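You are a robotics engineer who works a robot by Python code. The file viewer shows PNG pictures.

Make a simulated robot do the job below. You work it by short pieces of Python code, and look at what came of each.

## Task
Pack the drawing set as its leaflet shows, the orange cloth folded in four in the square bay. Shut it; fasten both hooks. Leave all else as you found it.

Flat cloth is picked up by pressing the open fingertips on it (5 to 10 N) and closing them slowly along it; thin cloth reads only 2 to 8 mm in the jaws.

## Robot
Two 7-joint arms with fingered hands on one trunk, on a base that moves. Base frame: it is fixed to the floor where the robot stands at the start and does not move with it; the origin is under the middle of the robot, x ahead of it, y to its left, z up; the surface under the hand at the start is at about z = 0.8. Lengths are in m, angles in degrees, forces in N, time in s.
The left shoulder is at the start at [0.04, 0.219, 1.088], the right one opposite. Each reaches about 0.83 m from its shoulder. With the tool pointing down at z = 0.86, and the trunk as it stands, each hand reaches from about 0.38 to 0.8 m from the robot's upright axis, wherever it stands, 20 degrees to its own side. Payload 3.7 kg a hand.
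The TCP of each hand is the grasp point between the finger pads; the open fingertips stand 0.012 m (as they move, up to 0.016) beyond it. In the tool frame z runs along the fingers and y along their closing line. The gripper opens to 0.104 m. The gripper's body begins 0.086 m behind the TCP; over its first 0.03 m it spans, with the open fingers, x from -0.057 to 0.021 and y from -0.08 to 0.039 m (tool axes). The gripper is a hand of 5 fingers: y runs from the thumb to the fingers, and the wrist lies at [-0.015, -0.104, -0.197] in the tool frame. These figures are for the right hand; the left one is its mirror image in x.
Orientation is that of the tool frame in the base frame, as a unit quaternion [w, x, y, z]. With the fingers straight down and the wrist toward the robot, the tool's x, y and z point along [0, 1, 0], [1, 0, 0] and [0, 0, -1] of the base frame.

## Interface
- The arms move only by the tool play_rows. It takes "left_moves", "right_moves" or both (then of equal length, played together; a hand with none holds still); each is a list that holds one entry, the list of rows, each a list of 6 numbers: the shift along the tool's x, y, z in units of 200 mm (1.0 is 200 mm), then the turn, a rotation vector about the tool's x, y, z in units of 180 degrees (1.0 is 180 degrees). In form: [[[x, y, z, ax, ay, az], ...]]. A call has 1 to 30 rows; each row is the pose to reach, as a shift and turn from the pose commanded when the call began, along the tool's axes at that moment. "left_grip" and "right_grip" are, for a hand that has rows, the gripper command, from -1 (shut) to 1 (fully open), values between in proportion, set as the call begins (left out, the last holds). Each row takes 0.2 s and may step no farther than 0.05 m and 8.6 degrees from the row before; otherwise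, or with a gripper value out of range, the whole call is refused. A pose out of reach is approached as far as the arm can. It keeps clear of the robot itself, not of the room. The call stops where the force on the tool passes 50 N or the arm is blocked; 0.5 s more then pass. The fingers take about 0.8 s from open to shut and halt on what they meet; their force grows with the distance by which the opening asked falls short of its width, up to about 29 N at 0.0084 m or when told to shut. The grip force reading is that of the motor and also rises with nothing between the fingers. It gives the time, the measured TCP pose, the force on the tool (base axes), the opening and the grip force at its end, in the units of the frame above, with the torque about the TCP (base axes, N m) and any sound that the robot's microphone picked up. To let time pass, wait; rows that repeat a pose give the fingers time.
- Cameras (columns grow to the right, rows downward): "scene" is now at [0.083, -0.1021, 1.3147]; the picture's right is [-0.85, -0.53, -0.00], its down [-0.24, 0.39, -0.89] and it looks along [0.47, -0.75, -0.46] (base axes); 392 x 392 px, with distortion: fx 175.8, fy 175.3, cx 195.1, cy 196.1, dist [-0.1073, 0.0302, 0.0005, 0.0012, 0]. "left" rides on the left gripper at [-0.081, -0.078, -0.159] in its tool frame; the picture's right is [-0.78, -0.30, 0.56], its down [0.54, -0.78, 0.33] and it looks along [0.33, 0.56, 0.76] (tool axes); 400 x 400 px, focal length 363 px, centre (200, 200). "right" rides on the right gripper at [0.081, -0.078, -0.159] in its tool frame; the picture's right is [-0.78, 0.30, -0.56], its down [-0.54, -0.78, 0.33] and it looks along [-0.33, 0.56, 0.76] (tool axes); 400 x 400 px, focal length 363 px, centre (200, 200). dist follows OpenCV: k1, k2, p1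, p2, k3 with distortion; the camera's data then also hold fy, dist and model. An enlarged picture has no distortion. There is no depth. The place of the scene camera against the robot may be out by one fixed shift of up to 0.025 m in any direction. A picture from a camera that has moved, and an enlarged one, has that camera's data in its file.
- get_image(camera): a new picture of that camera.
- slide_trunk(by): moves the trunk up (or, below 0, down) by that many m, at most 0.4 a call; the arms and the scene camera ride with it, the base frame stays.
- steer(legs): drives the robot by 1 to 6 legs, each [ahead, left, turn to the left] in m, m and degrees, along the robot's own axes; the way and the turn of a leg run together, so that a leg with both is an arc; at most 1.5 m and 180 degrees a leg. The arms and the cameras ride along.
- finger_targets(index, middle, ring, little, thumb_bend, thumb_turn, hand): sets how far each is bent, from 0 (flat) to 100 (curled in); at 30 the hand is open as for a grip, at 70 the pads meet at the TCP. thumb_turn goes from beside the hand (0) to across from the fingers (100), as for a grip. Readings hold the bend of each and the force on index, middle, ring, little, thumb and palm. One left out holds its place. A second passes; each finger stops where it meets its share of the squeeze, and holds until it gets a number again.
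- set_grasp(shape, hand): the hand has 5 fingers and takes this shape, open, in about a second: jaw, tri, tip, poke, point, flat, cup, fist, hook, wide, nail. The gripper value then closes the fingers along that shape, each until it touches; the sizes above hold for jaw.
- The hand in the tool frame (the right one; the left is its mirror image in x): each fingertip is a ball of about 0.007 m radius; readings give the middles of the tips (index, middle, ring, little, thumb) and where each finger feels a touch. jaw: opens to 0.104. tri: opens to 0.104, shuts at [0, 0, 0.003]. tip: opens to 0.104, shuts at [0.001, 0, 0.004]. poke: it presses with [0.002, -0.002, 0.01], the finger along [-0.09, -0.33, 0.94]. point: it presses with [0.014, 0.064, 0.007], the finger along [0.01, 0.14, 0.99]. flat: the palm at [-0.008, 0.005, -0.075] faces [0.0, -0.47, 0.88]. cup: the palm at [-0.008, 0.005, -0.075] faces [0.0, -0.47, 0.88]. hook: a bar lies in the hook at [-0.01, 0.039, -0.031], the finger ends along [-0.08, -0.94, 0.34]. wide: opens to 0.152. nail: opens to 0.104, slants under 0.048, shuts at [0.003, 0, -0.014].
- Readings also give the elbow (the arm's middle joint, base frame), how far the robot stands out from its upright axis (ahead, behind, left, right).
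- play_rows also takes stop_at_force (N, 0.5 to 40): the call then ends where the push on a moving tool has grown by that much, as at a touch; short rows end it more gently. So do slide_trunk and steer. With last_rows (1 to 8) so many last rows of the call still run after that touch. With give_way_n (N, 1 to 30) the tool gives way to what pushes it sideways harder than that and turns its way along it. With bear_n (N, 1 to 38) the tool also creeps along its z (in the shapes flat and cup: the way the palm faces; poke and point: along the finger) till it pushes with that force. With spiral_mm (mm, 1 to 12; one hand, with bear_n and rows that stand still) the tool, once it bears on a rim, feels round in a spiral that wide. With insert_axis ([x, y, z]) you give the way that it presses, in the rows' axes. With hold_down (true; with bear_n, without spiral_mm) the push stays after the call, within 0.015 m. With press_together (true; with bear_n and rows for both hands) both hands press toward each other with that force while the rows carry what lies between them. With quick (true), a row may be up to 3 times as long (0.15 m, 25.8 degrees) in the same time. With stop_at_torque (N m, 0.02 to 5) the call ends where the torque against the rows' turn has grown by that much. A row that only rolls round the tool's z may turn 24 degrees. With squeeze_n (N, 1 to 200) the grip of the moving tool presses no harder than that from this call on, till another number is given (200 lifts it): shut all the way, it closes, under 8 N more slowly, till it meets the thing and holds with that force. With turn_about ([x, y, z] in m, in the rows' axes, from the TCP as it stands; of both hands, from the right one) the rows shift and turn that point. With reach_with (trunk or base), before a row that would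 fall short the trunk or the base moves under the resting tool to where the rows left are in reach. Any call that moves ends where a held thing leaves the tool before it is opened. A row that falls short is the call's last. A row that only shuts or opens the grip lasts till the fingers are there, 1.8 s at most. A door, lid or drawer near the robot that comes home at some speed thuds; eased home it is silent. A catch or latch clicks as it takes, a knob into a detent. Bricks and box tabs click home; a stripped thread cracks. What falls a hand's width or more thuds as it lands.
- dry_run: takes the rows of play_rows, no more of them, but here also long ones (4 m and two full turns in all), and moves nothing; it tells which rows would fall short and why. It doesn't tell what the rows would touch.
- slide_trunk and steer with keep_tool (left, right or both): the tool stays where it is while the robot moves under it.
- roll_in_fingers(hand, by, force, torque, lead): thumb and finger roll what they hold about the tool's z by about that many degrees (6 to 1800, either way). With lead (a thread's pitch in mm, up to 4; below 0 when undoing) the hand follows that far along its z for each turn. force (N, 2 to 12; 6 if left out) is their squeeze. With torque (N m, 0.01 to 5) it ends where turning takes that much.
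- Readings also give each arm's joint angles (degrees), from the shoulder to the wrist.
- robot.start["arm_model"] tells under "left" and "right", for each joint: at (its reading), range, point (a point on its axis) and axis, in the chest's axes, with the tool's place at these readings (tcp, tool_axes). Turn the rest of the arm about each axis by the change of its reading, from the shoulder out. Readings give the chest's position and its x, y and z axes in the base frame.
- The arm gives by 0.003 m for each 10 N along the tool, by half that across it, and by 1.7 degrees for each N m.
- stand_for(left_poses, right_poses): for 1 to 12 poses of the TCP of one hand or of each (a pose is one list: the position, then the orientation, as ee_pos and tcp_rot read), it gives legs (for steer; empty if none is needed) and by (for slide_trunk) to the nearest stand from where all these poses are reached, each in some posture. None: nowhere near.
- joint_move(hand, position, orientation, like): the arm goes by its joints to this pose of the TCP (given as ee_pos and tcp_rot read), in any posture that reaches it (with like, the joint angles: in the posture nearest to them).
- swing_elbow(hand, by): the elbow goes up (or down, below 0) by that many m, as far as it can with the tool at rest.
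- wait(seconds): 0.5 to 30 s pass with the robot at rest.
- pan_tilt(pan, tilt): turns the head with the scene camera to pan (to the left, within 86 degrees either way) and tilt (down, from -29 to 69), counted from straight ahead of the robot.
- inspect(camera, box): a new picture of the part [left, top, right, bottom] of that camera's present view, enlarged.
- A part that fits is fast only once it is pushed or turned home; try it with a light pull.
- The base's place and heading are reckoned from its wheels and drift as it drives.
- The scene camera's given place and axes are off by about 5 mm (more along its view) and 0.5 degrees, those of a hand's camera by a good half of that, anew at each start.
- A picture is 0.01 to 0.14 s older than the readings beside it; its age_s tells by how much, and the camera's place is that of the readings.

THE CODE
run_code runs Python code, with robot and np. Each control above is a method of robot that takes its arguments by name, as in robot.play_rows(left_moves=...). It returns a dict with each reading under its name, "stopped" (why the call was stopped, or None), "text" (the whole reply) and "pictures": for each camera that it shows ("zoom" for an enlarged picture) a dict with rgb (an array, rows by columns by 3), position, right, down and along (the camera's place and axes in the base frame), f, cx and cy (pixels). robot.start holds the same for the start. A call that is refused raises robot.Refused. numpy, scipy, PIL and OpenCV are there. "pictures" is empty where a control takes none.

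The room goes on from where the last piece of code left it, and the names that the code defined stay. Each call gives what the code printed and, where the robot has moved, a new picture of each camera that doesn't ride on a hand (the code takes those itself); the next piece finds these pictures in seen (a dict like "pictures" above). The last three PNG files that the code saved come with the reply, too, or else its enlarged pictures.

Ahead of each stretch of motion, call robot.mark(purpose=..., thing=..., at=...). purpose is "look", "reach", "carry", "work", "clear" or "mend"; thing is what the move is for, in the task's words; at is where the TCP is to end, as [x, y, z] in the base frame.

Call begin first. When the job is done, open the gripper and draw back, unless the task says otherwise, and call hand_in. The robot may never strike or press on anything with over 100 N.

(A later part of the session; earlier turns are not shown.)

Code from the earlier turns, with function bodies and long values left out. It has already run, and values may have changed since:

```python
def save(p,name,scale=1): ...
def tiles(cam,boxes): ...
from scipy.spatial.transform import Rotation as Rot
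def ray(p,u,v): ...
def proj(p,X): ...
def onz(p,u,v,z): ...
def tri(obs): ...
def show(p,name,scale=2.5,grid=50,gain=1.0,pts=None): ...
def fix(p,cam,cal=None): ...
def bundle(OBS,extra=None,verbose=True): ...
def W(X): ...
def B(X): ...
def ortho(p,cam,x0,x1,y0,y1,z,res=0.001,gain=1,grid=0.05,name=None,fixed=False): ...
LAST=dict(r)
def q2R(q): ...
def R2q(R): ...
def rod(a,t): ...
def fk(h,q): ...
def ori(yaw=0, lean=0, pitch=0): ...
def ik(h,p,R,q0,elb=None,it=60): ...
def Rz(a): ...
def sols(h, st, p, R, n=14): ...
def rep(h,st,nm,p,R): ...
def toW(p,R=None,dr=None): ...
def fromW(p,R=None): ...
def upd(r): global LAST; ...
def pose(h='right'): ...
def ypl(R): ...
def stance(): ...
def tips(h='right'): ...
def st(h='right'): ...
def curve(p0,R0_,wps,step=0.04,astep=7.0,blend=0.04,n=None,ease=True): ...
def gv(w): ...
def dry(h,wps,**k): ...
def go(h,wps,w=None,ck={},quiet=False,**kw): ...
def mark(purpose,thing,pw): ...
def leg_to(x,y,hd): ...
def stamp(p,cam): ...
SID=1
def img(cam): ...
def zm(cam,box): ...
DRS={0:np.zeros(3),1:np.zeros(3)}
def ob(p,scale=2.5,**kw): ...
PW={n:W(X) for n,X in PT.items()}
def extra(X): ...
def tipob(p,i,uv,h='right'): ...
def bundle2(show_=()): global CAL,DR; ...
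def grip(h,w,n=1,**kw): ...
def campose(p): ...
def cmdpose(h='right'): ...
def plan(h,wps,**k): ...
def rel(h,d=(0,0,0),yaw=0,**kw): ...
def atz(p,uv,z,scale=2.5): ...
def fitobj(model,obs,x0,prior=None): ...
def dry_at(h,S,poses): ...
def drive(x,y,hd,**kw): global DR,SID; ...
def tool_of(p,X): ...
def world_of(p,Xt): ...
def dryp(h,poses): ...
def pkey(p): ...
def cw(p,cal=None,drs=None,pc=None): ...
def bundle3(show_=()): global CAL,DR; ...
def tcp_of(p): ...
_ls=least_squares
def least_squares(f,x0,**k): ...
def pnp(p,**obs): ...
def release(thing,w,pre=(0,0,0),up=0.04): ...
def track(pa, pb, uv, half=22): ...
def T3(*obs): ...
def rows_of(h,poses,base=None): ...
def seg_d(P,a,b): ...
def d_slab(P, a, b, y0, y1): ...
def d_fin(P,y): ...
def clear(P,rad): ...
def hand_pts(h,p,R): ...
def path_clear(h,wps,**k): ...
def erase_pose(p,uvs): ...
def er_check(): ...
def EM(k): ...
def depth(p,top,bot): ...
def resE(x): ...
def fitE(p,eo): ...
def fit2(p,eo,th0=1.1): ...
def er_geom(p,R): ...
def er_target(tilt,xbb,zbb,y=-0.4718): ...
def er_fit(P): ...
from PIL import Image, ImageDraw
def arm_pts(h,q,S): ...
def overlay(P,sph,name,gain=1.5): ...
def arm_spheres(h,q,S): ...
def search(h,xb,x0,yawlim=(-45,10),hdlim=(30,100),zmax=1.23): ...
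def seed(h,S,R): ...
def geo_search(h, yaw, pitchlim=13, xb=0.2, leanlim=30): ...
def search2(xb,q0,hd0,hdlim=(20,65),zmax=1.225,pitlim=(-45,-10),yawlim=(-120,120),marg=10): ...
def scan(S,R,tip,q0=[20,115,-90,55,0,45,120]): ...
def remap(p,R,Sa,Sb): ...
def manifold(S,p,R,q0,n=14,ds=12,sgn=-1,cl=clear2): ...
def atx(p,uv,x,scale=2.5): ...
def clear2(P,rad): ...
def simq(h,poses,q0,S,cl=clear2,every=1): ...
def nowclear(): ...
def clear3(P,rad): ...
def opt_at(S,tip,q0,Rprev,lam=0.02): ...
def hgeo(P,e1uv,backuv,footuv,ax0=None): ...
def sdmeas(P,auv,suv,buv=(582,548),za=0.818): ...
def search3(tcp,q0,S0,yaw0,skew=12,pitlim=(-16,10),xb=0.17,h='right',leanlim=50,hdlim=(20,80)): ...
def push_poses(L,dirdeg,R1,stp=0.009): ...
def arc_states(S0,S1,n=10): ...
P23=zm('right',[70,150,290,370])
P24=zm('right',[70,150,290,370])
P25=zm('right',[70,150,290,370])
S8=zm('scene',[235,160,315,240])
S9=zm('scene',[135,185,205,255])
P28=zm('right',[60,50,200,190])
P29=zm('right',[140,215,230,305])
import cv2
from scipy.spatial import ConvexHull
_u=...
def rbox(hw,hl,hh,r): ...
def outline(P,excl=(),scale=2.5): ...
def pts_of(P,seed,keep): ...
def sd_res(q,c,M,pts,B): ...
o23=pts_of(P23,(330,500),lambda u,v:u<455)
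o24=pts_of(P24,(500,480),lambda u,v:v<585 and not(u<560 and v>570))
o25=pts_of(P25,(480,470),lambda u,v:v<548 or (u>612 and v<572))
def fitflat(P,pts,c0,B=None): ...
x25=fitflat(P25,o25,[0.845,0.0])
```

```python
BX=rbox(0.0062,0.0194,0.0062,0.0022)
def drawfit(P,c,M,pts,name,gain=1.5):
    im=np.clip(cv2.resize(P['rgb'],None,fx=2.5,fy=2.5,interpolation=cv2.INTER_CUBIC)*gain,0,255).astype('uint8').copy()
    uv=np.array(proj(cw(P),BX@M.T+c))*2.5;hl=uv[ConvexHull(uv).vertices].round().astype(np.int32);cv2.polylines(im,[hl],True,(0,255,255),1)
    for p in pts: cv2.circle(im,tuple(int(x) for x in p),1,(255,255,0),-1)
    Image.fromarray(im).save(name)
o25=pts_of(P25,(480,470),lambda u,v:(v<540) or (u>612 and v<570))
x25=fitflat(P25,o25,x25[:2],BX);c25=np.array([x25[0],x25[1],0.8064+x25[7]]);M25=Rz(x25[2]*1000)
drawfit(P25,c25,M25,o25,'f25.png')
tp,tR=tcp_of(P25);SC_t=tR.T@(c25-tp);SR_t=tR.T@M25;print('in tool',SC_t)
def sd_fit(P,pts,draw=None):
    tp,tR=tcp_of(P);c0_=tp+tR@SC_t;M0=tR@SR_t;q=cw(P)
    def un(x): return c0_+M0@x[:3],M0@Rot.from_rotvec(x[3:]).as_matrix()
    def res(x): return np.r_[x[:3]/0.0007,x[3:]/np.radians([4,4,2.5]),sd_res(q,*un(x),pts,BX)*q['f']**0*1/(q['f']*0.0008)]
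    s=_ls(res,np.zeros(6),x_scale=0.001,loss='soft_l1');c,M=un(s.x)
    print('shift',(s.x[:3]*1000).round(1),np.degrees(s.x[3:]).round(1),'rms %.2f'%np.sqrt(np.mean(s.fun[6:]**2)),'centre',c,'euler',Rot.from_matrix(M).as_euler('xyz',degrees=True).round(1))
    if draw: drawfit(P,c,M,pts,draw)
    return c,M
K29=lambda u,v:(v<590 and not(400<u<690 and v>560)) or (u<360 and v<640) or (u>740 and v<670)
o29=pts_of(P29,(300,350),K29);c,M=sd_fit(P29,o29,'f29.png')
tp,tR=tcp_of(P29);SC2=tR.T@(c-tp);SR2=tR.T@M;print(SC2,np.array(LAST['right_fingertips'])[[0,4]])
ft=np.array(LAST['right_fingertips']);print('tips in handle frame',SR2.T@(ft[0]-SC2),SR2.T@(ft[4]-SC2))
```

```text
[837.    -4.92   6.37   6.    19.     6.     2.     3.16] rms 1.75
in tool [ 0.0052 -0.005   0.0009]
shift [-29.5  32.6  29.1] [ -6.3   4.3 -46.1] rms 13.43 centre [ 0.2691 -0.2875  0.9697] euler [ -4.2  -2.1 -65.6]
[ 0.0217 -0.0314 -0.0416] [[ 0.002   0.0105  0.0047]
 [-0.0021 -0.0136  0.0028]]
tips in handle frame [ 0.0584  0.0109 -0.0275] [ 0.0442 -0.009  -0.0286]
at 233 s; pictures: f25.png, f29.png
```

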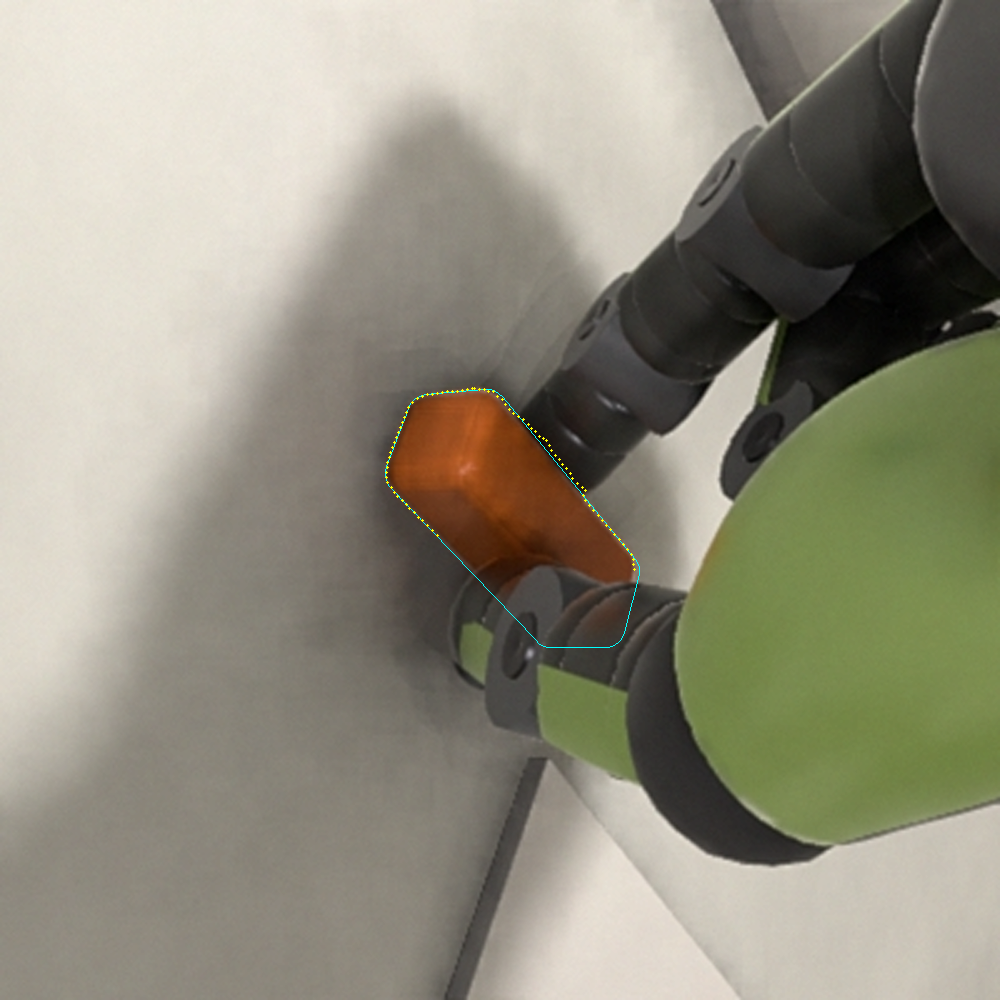

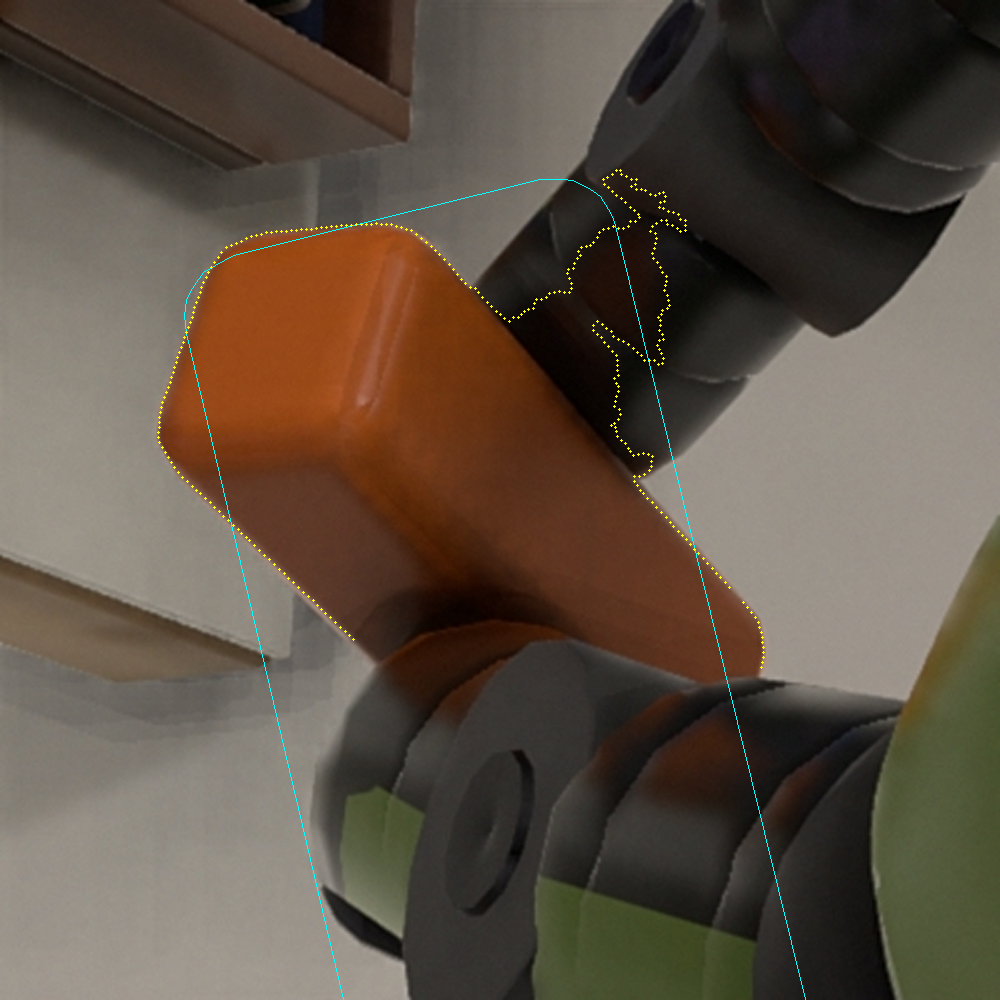

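```python
BX=rbox(0.0063,0.0195,0.0063,0.0023)
K25=lambda u,v:((v<540) or (u>612 and v<570)) and not(512<u<600 and 405<v<505)
o25=pts_of(P25,(480,470),K25)
x25=fitflat(P25,o25,[0.839,-0.007],BX);c25=np.array([x25[0],x25[1],0.8065+x25[7]]);M25=Rz(x25[2]*1000)
tp,tR=tcp_of(P25);SC_t=tR.T@(c25-tp);SR_t=tR.T@M25;print('in tool',SC_t,tp)
c,M=sd_fit(P25,o25,'f25.png')
K29=lambda u,v:(u<460 and v<560) or (u<360 and v<640) or (u>655 and 495<v<670 and u-v>85)
o29=pts_of(P29,(300,350),K29);c,M=sd_fit(P29,o29,'f29.png')
tp,tR=tcp_of(P29);SC2=tR.T@(c-tp);SR2=tR.T@M;print(SC2)
print('tips in handle frame',SR2.T@(ft[0]-SC2),SR2.T@(ft[4]-SC2),'touch',SR2.T@(np.array(LAST['right_touch'][0])-SC2) if 'right_touch' in LAST else None)
```

```text
[839.77  -7.82   6.78   6.    19.     6.     2.     0.1 ] rms 0.59
in tool [ 0.0036 -0.0028  0.0051] [ 0.8423 -0.0085  0.8129]
shift [ 0.  -0.1 -0.1] [-0.2  1.5 -0.2] rms 0.53 centre [ 0.8398 -0.0079  0.8065] euler [-0.2  1.5  6.6]
shift [ 2.  -1.9 -2.3] [-0.8  0.4  0.3] rms 0.54 centre [ 0.2911 -0.3354  0.9385] euler [ -1.3  -4.2 -18.7]
[ 0.0029 -0.0011  0.0081]
tips in handle frame [0.0112 0.0009 0.0044] [-0.013  -0.0025  0.0059] touch [ 0.0067 -0.      0.0056]
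at 233 s; pictures: f25.png, f29.png
```

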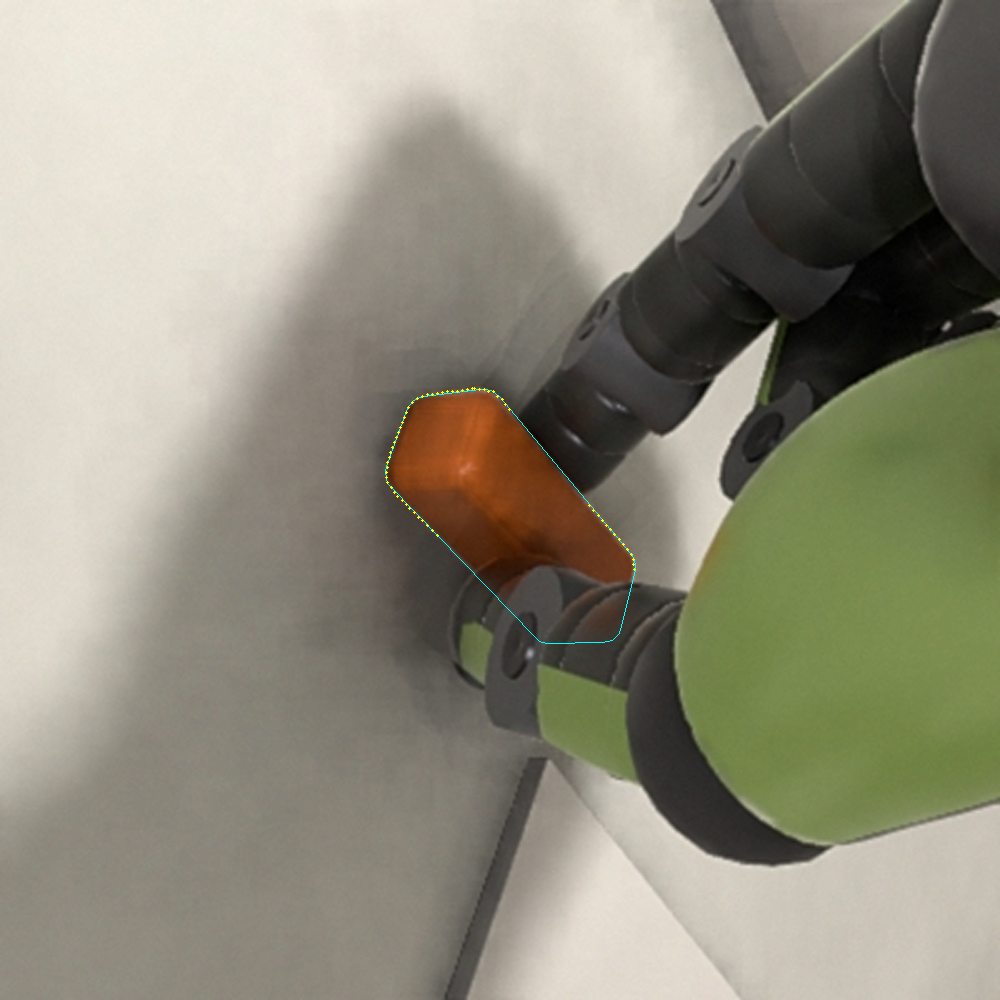

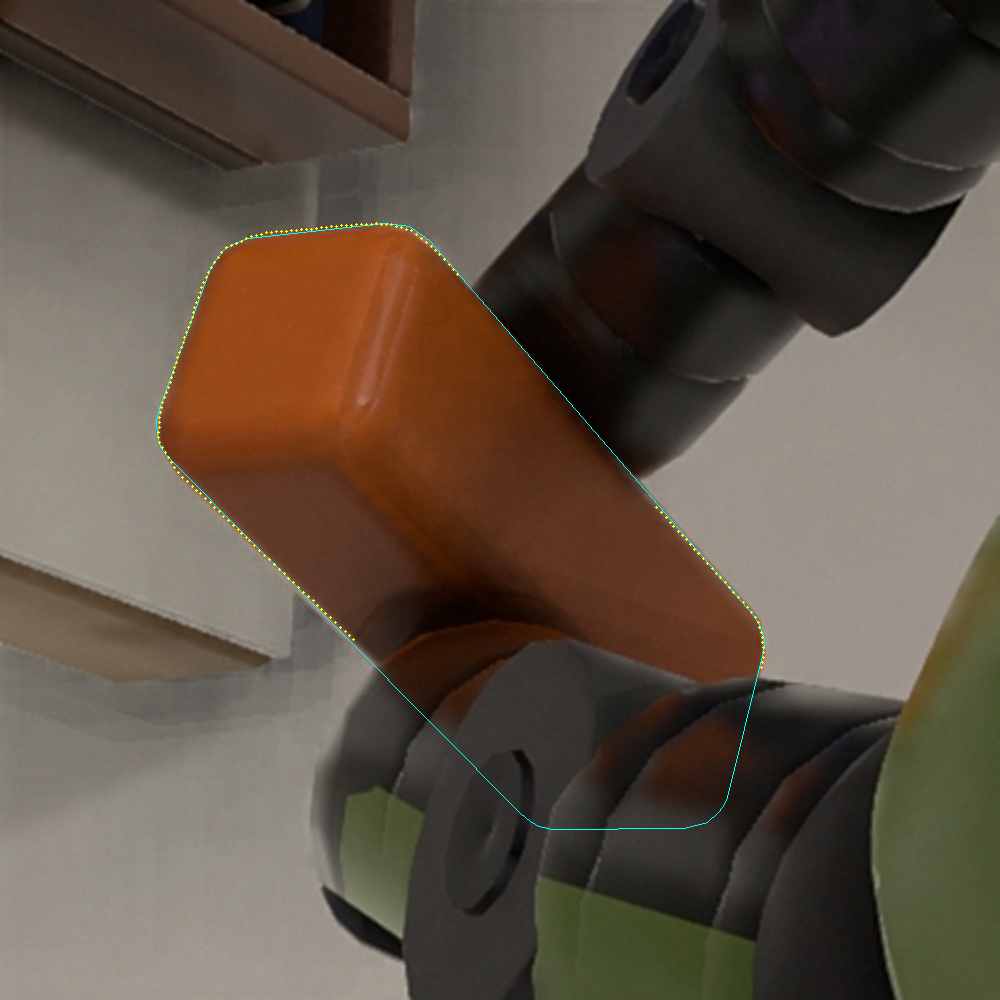

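```python
SC_t=np.array([0.0033,-0.0015,0.0073]);SR_t=SR2.copy()
def sd_target(tilt,c,yaw=0.4):
    M=Rz(yaw)@Rot.from_euler('y',-tilt,degrees=True).as_matrix();R=M@SR_t.T;return np.array(c)-R@SC_t,R
p,R=sd_target(12,[0.5365,-0.4268,0.828]);print(p,ypl(R))
wps=[(p+[-0.07,0.02,0.06],R),(p+[-0.008,0,0.022],R),(p+[-0.001,0,0.008],R)]
path_clear('right',wps)
mark('carry','screwdriver',p)
if dry('right',wps): go('right',wps)
P30=zm('right',[70,150,290,370]);show(P30,'p30.png',gain=2)
S10=zm('scene',[262,170,312,220]);show(S10,'s10.png',gain=1.8)
```

```text
[ 0.5357 -0.4267  0.8361] [-6.2225 24.207  18.0731]
{'back': 0.388, 'right': 0.077, 'sheet': 0.078, 'fin': 0.097, 'lid': -0.007}
9 rows: every row is in reach
t 236.9 stop None | right p [ 0.535  -0.4256  0.8417] ypl [-6.3 24.4 17.9] F [ 0.4 -0.3 -0.3] w 0.0069 gf 3.2 ff [3.4, 0.0, 0.0, 0.0, 3.5, 0.1]
   q [11.3, 69.2, -25.9, 74.2, 17.9, -27.2, 37.6] elbow [ 0.099 -0.356  1.089] stance [-0.066  0.136 10.195  1.204]
   extra {'right_touch': [[0.0003, 0.0064, 0.0037], None, None, None, [-0.0005, -0.0071, 0.004]], "right joints allow a turn about the tool's z of": [130.0, -10.0]}
at 237 s; pictures: scene, p30.png, s10.png
```

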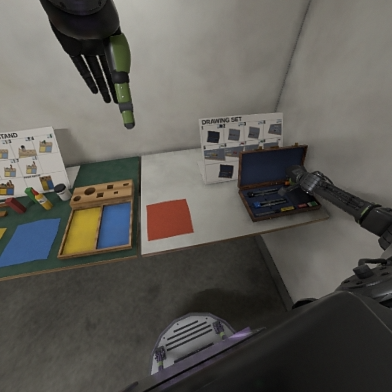

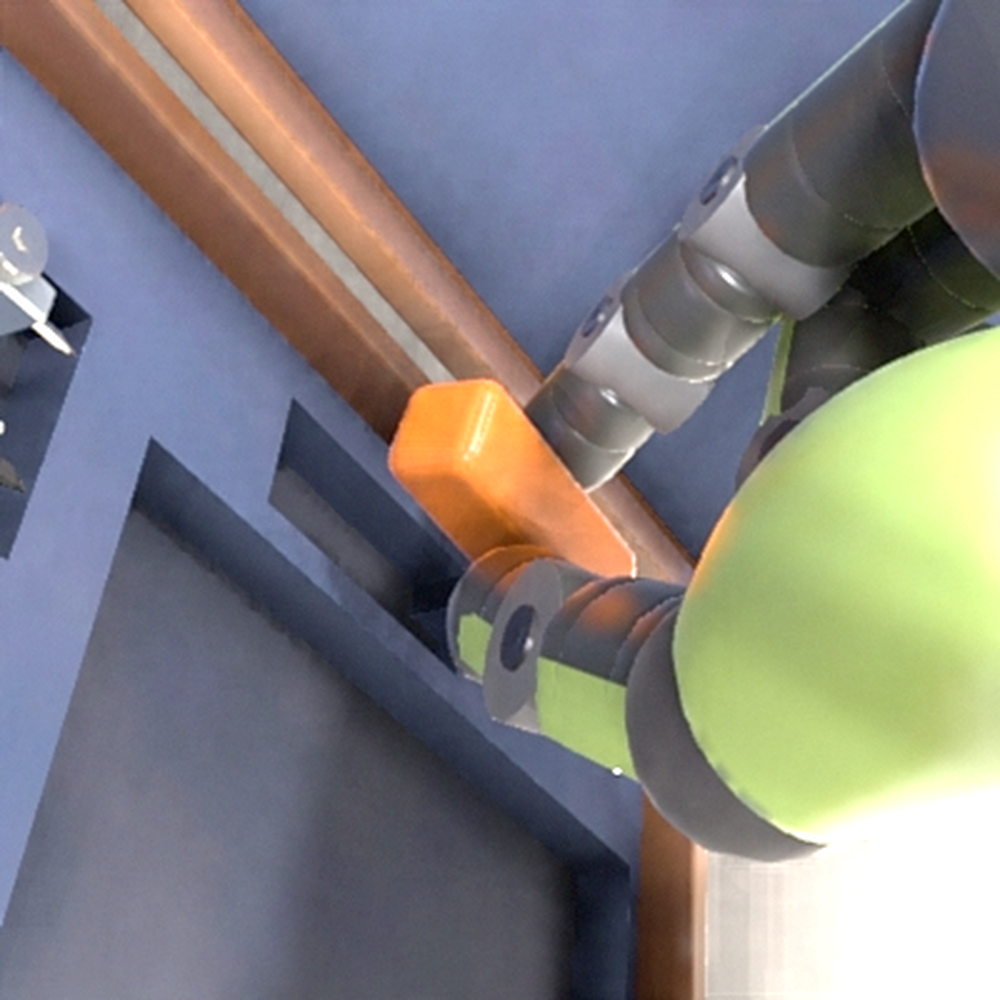

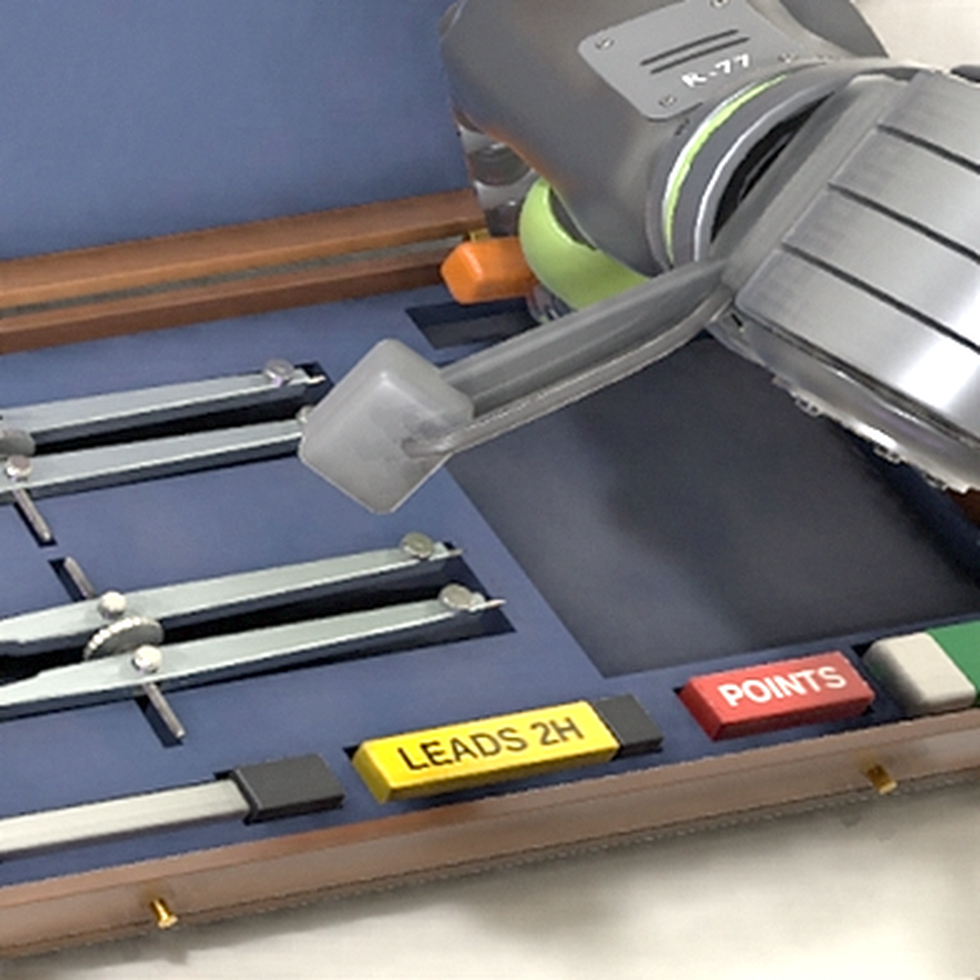

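```python
P31=zm('right',[120,205,230,315]);show(P31,'p31.png',gain=1.4)
S11=zm('scene',[276,175,298,197]);show(S11,'s11.png',gain=1.5)
```

```text
at 237 s; pictures: p31.png, s11.png
```

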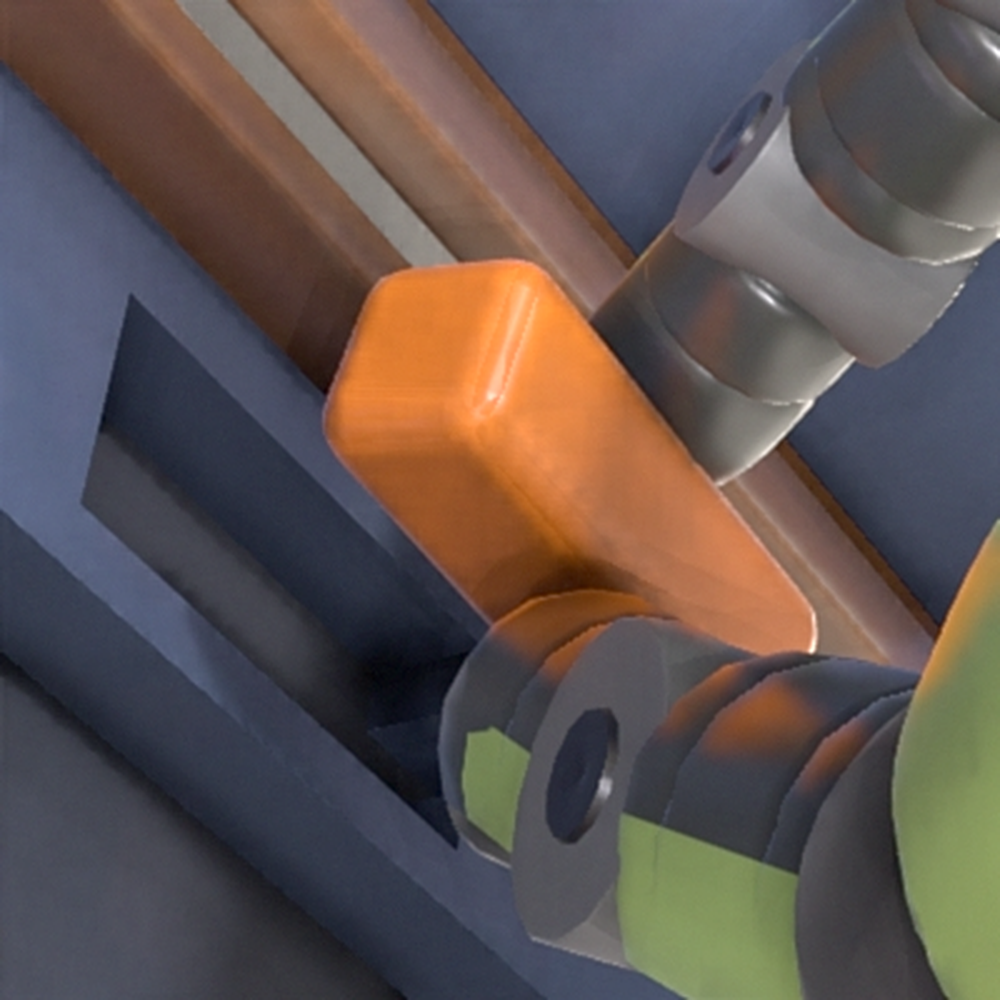

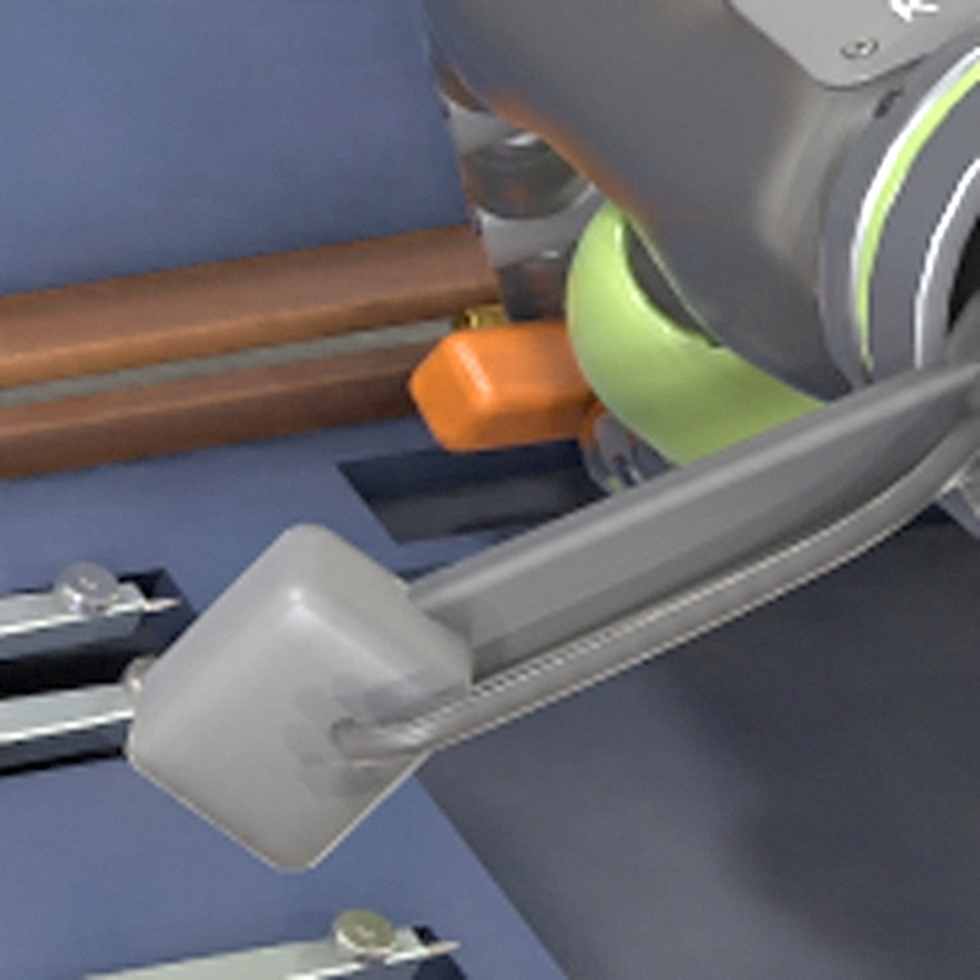

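```python
REF30=dict(bay_bl=(151,436),sd_bl=(294,398),sd_fl=(268,502),s1_br=(92,318),s1_fr=(9,558),bay_br=(630,866),sd_fr=(455,675))
pnp(P30,**REF30);print(pkey(P30)==pkey(P31))
pnp(S11,sd_bl=(336,464),sd_fl=(399,544),s1_br=(165,568))
o31=np.array([(324,425),(330,400),(350,345),(368,295),(385,275),(440,265),(500,259),(530,263),(555,285),(600,337),(660,412),(720,485),(770,550),(808,603),(816,635),(335,452),(380,505),(440,572),(488,622)],float)
o11=np.array([(409,387),(428,358),(452,334),(500,327),(560,321),(420,415),(436,440),(452,451),(510,447),(570,439)],float)
def sd_fit2(P,pts,S=None,spts=None):
    tp,tR=tcp_of(P);c0_=tp+tR@SC_t;M0=tR@SR_t;q=cw(P);qs=cw(S) if S else None
    def un(x): return c0_+M0@x[:3],M0@Rot.from_rotvec(x[3:6]).as_matrix()
    def res(x):
        B=rbox(0.0062+x[6],0.0194+x[6]+x[7],0.0062+x[6],0.0023)
        r=[x[:3]/0.001,x[3:6]/np.radians([5,5,3]),x[6:]/[0.0002,0.0004],sd_res(q,*un(x),pts,B)/(q['f']*0.0006)]
        if S: r.append(sd_res(qs,*un(x),spts,B)/(qs['f']*0.0004))
        return np.concatenate(r)
    s=_ls(res,np.zeros(8),x_scale=0.001,loss='soft_l1');c,M=un(s.x)
    print('shift',(s.x[:3]*1000).round(1),np.degrees(s.x[3:6]).round(1),(s.x[6:]*1000).round(2),'rms %.2f'%np.sqrt(np.mean(s.fun[8:]**2)),'centre',c,'euler',Rot.from_matrix(M).as_euler('xyz',degrees=True).round(1))
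    print('  left end',c+M@[0,0.0192,0],'blade tip',c+M@[0,-0.047,0],'tcp',tp)
    return c,M
c,M=sd_fit2(P31,o31);c,M=sd_fit2(P31,o31,S11,o11);drawfit(S11,c,M,o11,'f.png')
print(world_of(P31,np.array(LAST['right_fingertips'][0])),cmdpose()[0])
```

```text
pnp [-0.1 -0.7 -0.9] [-0.06  0.01  0.02] rms 1.03
True
pnp [-0.2 -0.  -0.1] [ 0.02  0.09 -0.06] rms 0.34
shift [ 0.3 -0.1  0.8] [ 1.   1.2 -1.4] [0.11 0.33] rms 0.74 centre [ 0.5354 -0.4272  0.8348] euler [  1.1 -10.3  -1.1]
  left end [ 0.5358 -0.408   0.8352] blade tip [ 0.5347 -0.4742  0.8339] tcp [ 0.5346 -0.427   0.8421]
shift [-0.8  1.5  2.1] [ 1.4  1.  -0.9] [0.04 0.37] rms 0.67 centre [ 0.5342 -0.4257  0.8358] euler [  1.5 -10.5  -0.7]
  left end [ 0.5343 -0.4065  0.8363] blade tip [ 0.5338 -0.4727  0.8346] tcp [ 0.5346 -0.427   0.8421]
[ 0.5468 -0.4275  0.841 ] [ 0.5343 -0.4272  0.844 ]
at 237 s; pictures: scene, f.png
```

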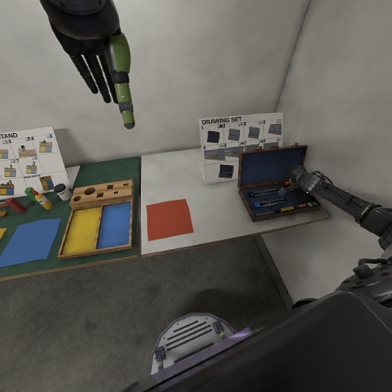

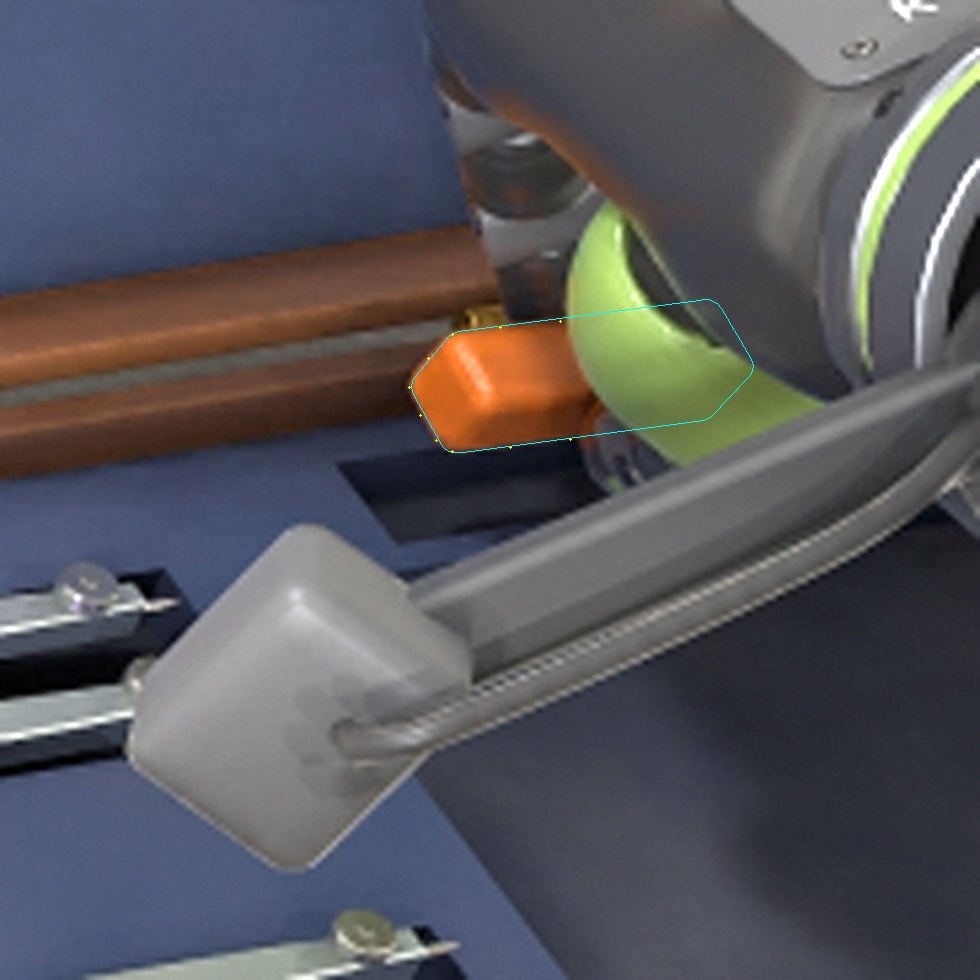

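```python
cm=np.array([0.5346,-0.4262,0.8355]);tp,tR=tcp_of(P31);SC_t=tR.T@(cm-tp);SR_t=tR.T@M
b=cmdpose();tgt=b[0]+[0.002,-0.0006,-0.0068];Rt=Rz(1.2)@b[1]
mark('carry','screwdriver',tgt)
r=upd(robot.play_rows(right_moves=[rows_of('right',[(b[0]+[0.0015,-0.0004,-0.003],Rt),(b[0]+[0.002,-0.0006,-0.0055],Rt),(tgt,Rt)],b)]));st()
P32=zm('right',[70,150,290,370]);show(P32,'p32.png',gain=2)
P33=zm('right',[120,205,230,315]);show(P33,'p33.png',gain=1.4)
```

```text
t 237.9 stop None | right p [ 0.5374 -0.4275  0.8386] ypl [-4.9 24.2 17.8] F [-0.5  1.1  0.6] w 0.0069 gf 3.3 ff [3.5, 0.0, 0.0, 0.1, 3.5, 0.0]
   q [12.8, 68.7, -27.5, 71.9, 19.6, -24.7, 35.2] elbow [ 0.107 -0.353  1.086] stance [-0.066  0.136 10.195  1.204]
   extra {'right_touch': [[0.0014, 0.0046, 0.0044], None, None, None, [-0.0001, -0.0079, 0.0039]], "right joints allow a turn about the tool's z of": [130.0, -10.0]}
at 238 s; pictures: scene, p32.png, p33.png
```

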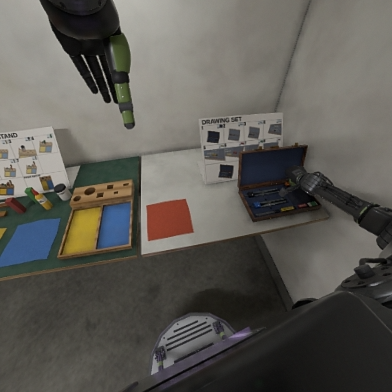

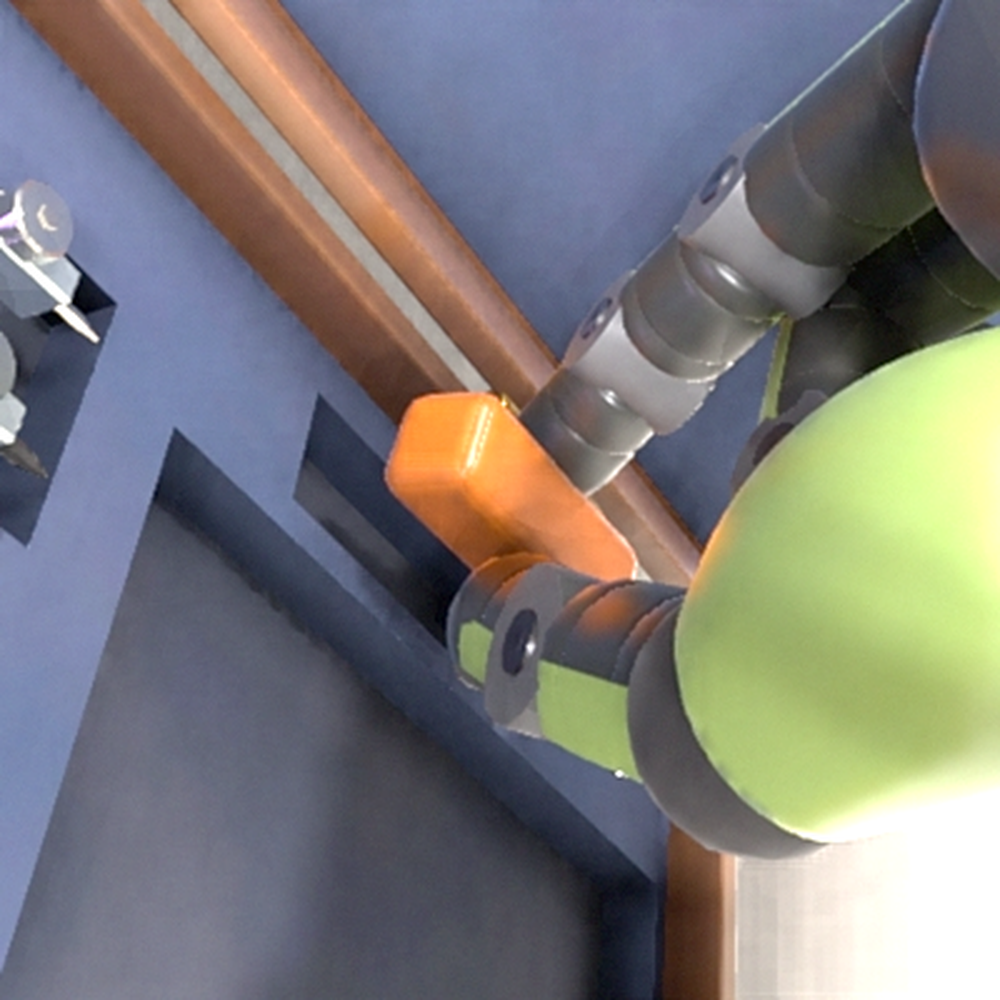

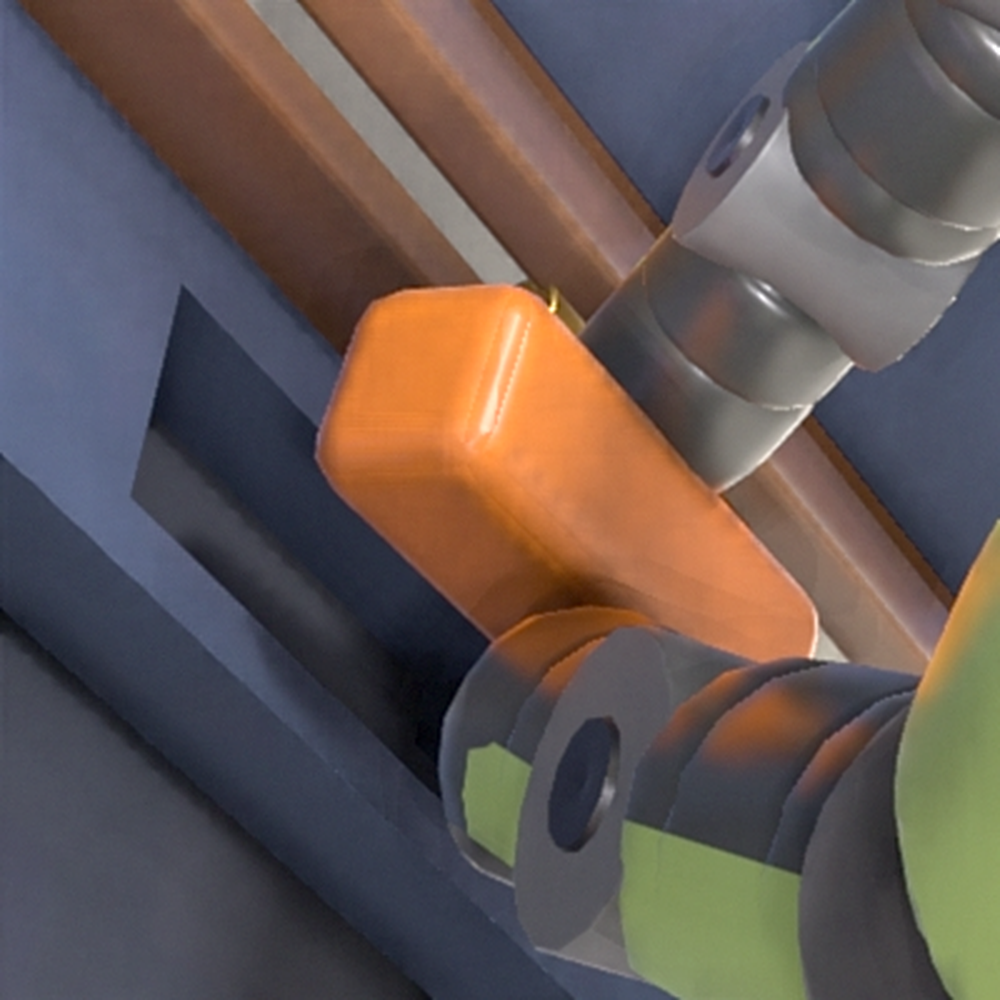

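```python
REF32=dict(bay_bl=(175,428),sd_bl=(319,393),sd_fl=(293,497),s1_br=(117,304),s1_fr=(28,547),bay_br=(653,881))
pnp(P32,**REF32)
o33=np.array([(316,455),(321,430),(343,368),(362,318),(380,298),(430,288),(490,284),(522,288),(545,305),(590,353),(655,425),(720,494),(770,553),(808,605),(817,635),(325,478),(375,530),(435,588),(490,640)],float)
c,M=sd_fit2(P33,o33);print(world_of(P33,np.array(LAST['right_fingertips'][0])),cmdpose()[0])
S12=zm('scene',[276,175,298,197]);show(S12,'s12.png',gain=1.5)
```

```text
pnp [-0.2  0.8 -0.5] [-0.03  0.12 -0.25] rms 0.62
shift [-0.8 -0.2 -0.1] [-1.2 -1.5  1.9] [ 0.1  -0.06] rms 0.89 centre [ 0.5361 -0.4281  0.8301] euler [ -0.  -11.9   2.3]
  left end [ 0.5354 -0.4089  0.8301] blade tip [ 0.538  -0.475   0.8302] tcp [ 0.5369 -0.4287  0.837 ]
[ 0.5479 -0.4288  0.8362] [ 0.5364 -0.4278  0.8374]
at 238 s; pictures: scene, s12.png
```

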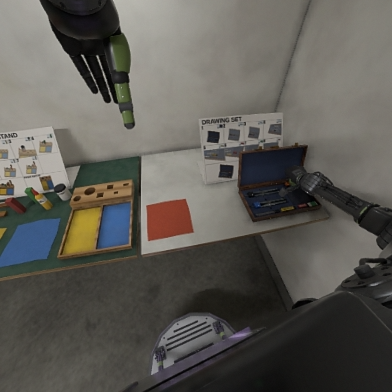

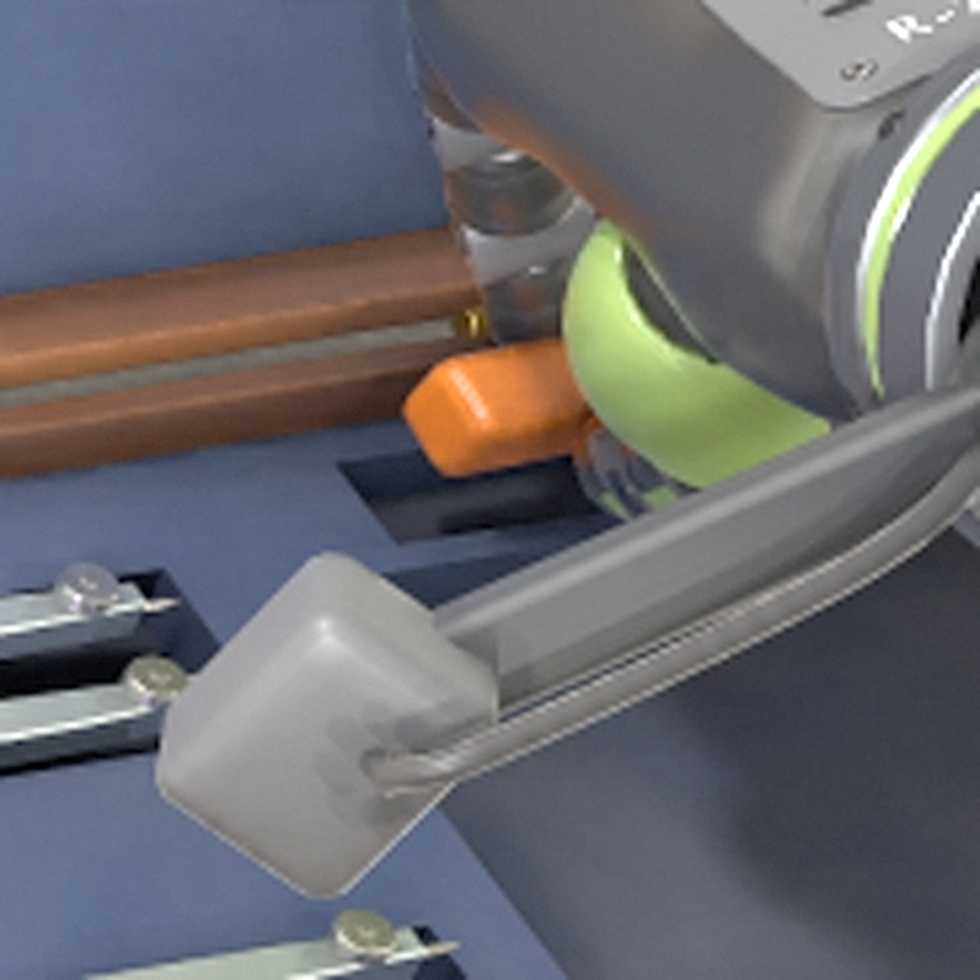

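```python
b=cmdpose();tgt=b[0]+[0.0003,0.0015,-0.0018];Rt=Rz(-1.3)@b[1]
mark('carry','screwdriver',tgt)
r=upd(robot.play_rows(right_moves=[rows_of('right',[((b[0]+tgt)/2,Rz(-0.65)@b[1]),(tgt,Rt)],b)]));st()
P34=zm('right',[70,150,290,370]);P35=zm('right',[120,205,230,315]);show(P35,'p35.png',gain=1.4)
o={n:track(P32,P34,uv) for n,uv in REF32.items() if n in('bay_bl','sd_bl','sd_fl','s1_br')};print({k:np.round(v,1) for k,v in o.items()});pnp(P34,**o)
S13=zm('scene',[276,175,298,197]);show(S13,'s13.png',gain=1.5)
```

```text
t 238.7 stop None | right p [ 0.5373 -0.4265  0.8354] ypl [-6.2 24.4 18.3] F [-0.2  0.2 -0.1] w 0.0069 gf 2.6 ff [3.8, 0.0, 0.0, 0.1, 3.6, 0.0]
   q [12.2, 67.7, -26.1, 72.2, 17.2, -26.0, 36.8] elbow [ 0.106 -0.353  1.086] stance [-0.066  0.136 10.195  1.204]
   extra {'right_touch': [[0.0009, 0.0044, 0.0045], None, None, None, [-0.0002, -0.0075, 0.0049]], "right joints allow a turn about the tool's z of": [130.0, -10.0]}
{'bay_bl': array([199.3, 445.1]), 'sd_bl': array([338.3, 404.7]), 'sd_fl': array([314.5, 510.1]), 's1_br': array([139.3, 321.6])}
pnp [-0.4  0.1 -0.3] [-0.04  0.04  0.01] rms 0.42
at 239 s; pictures: scene, p35.png, s13.png
```

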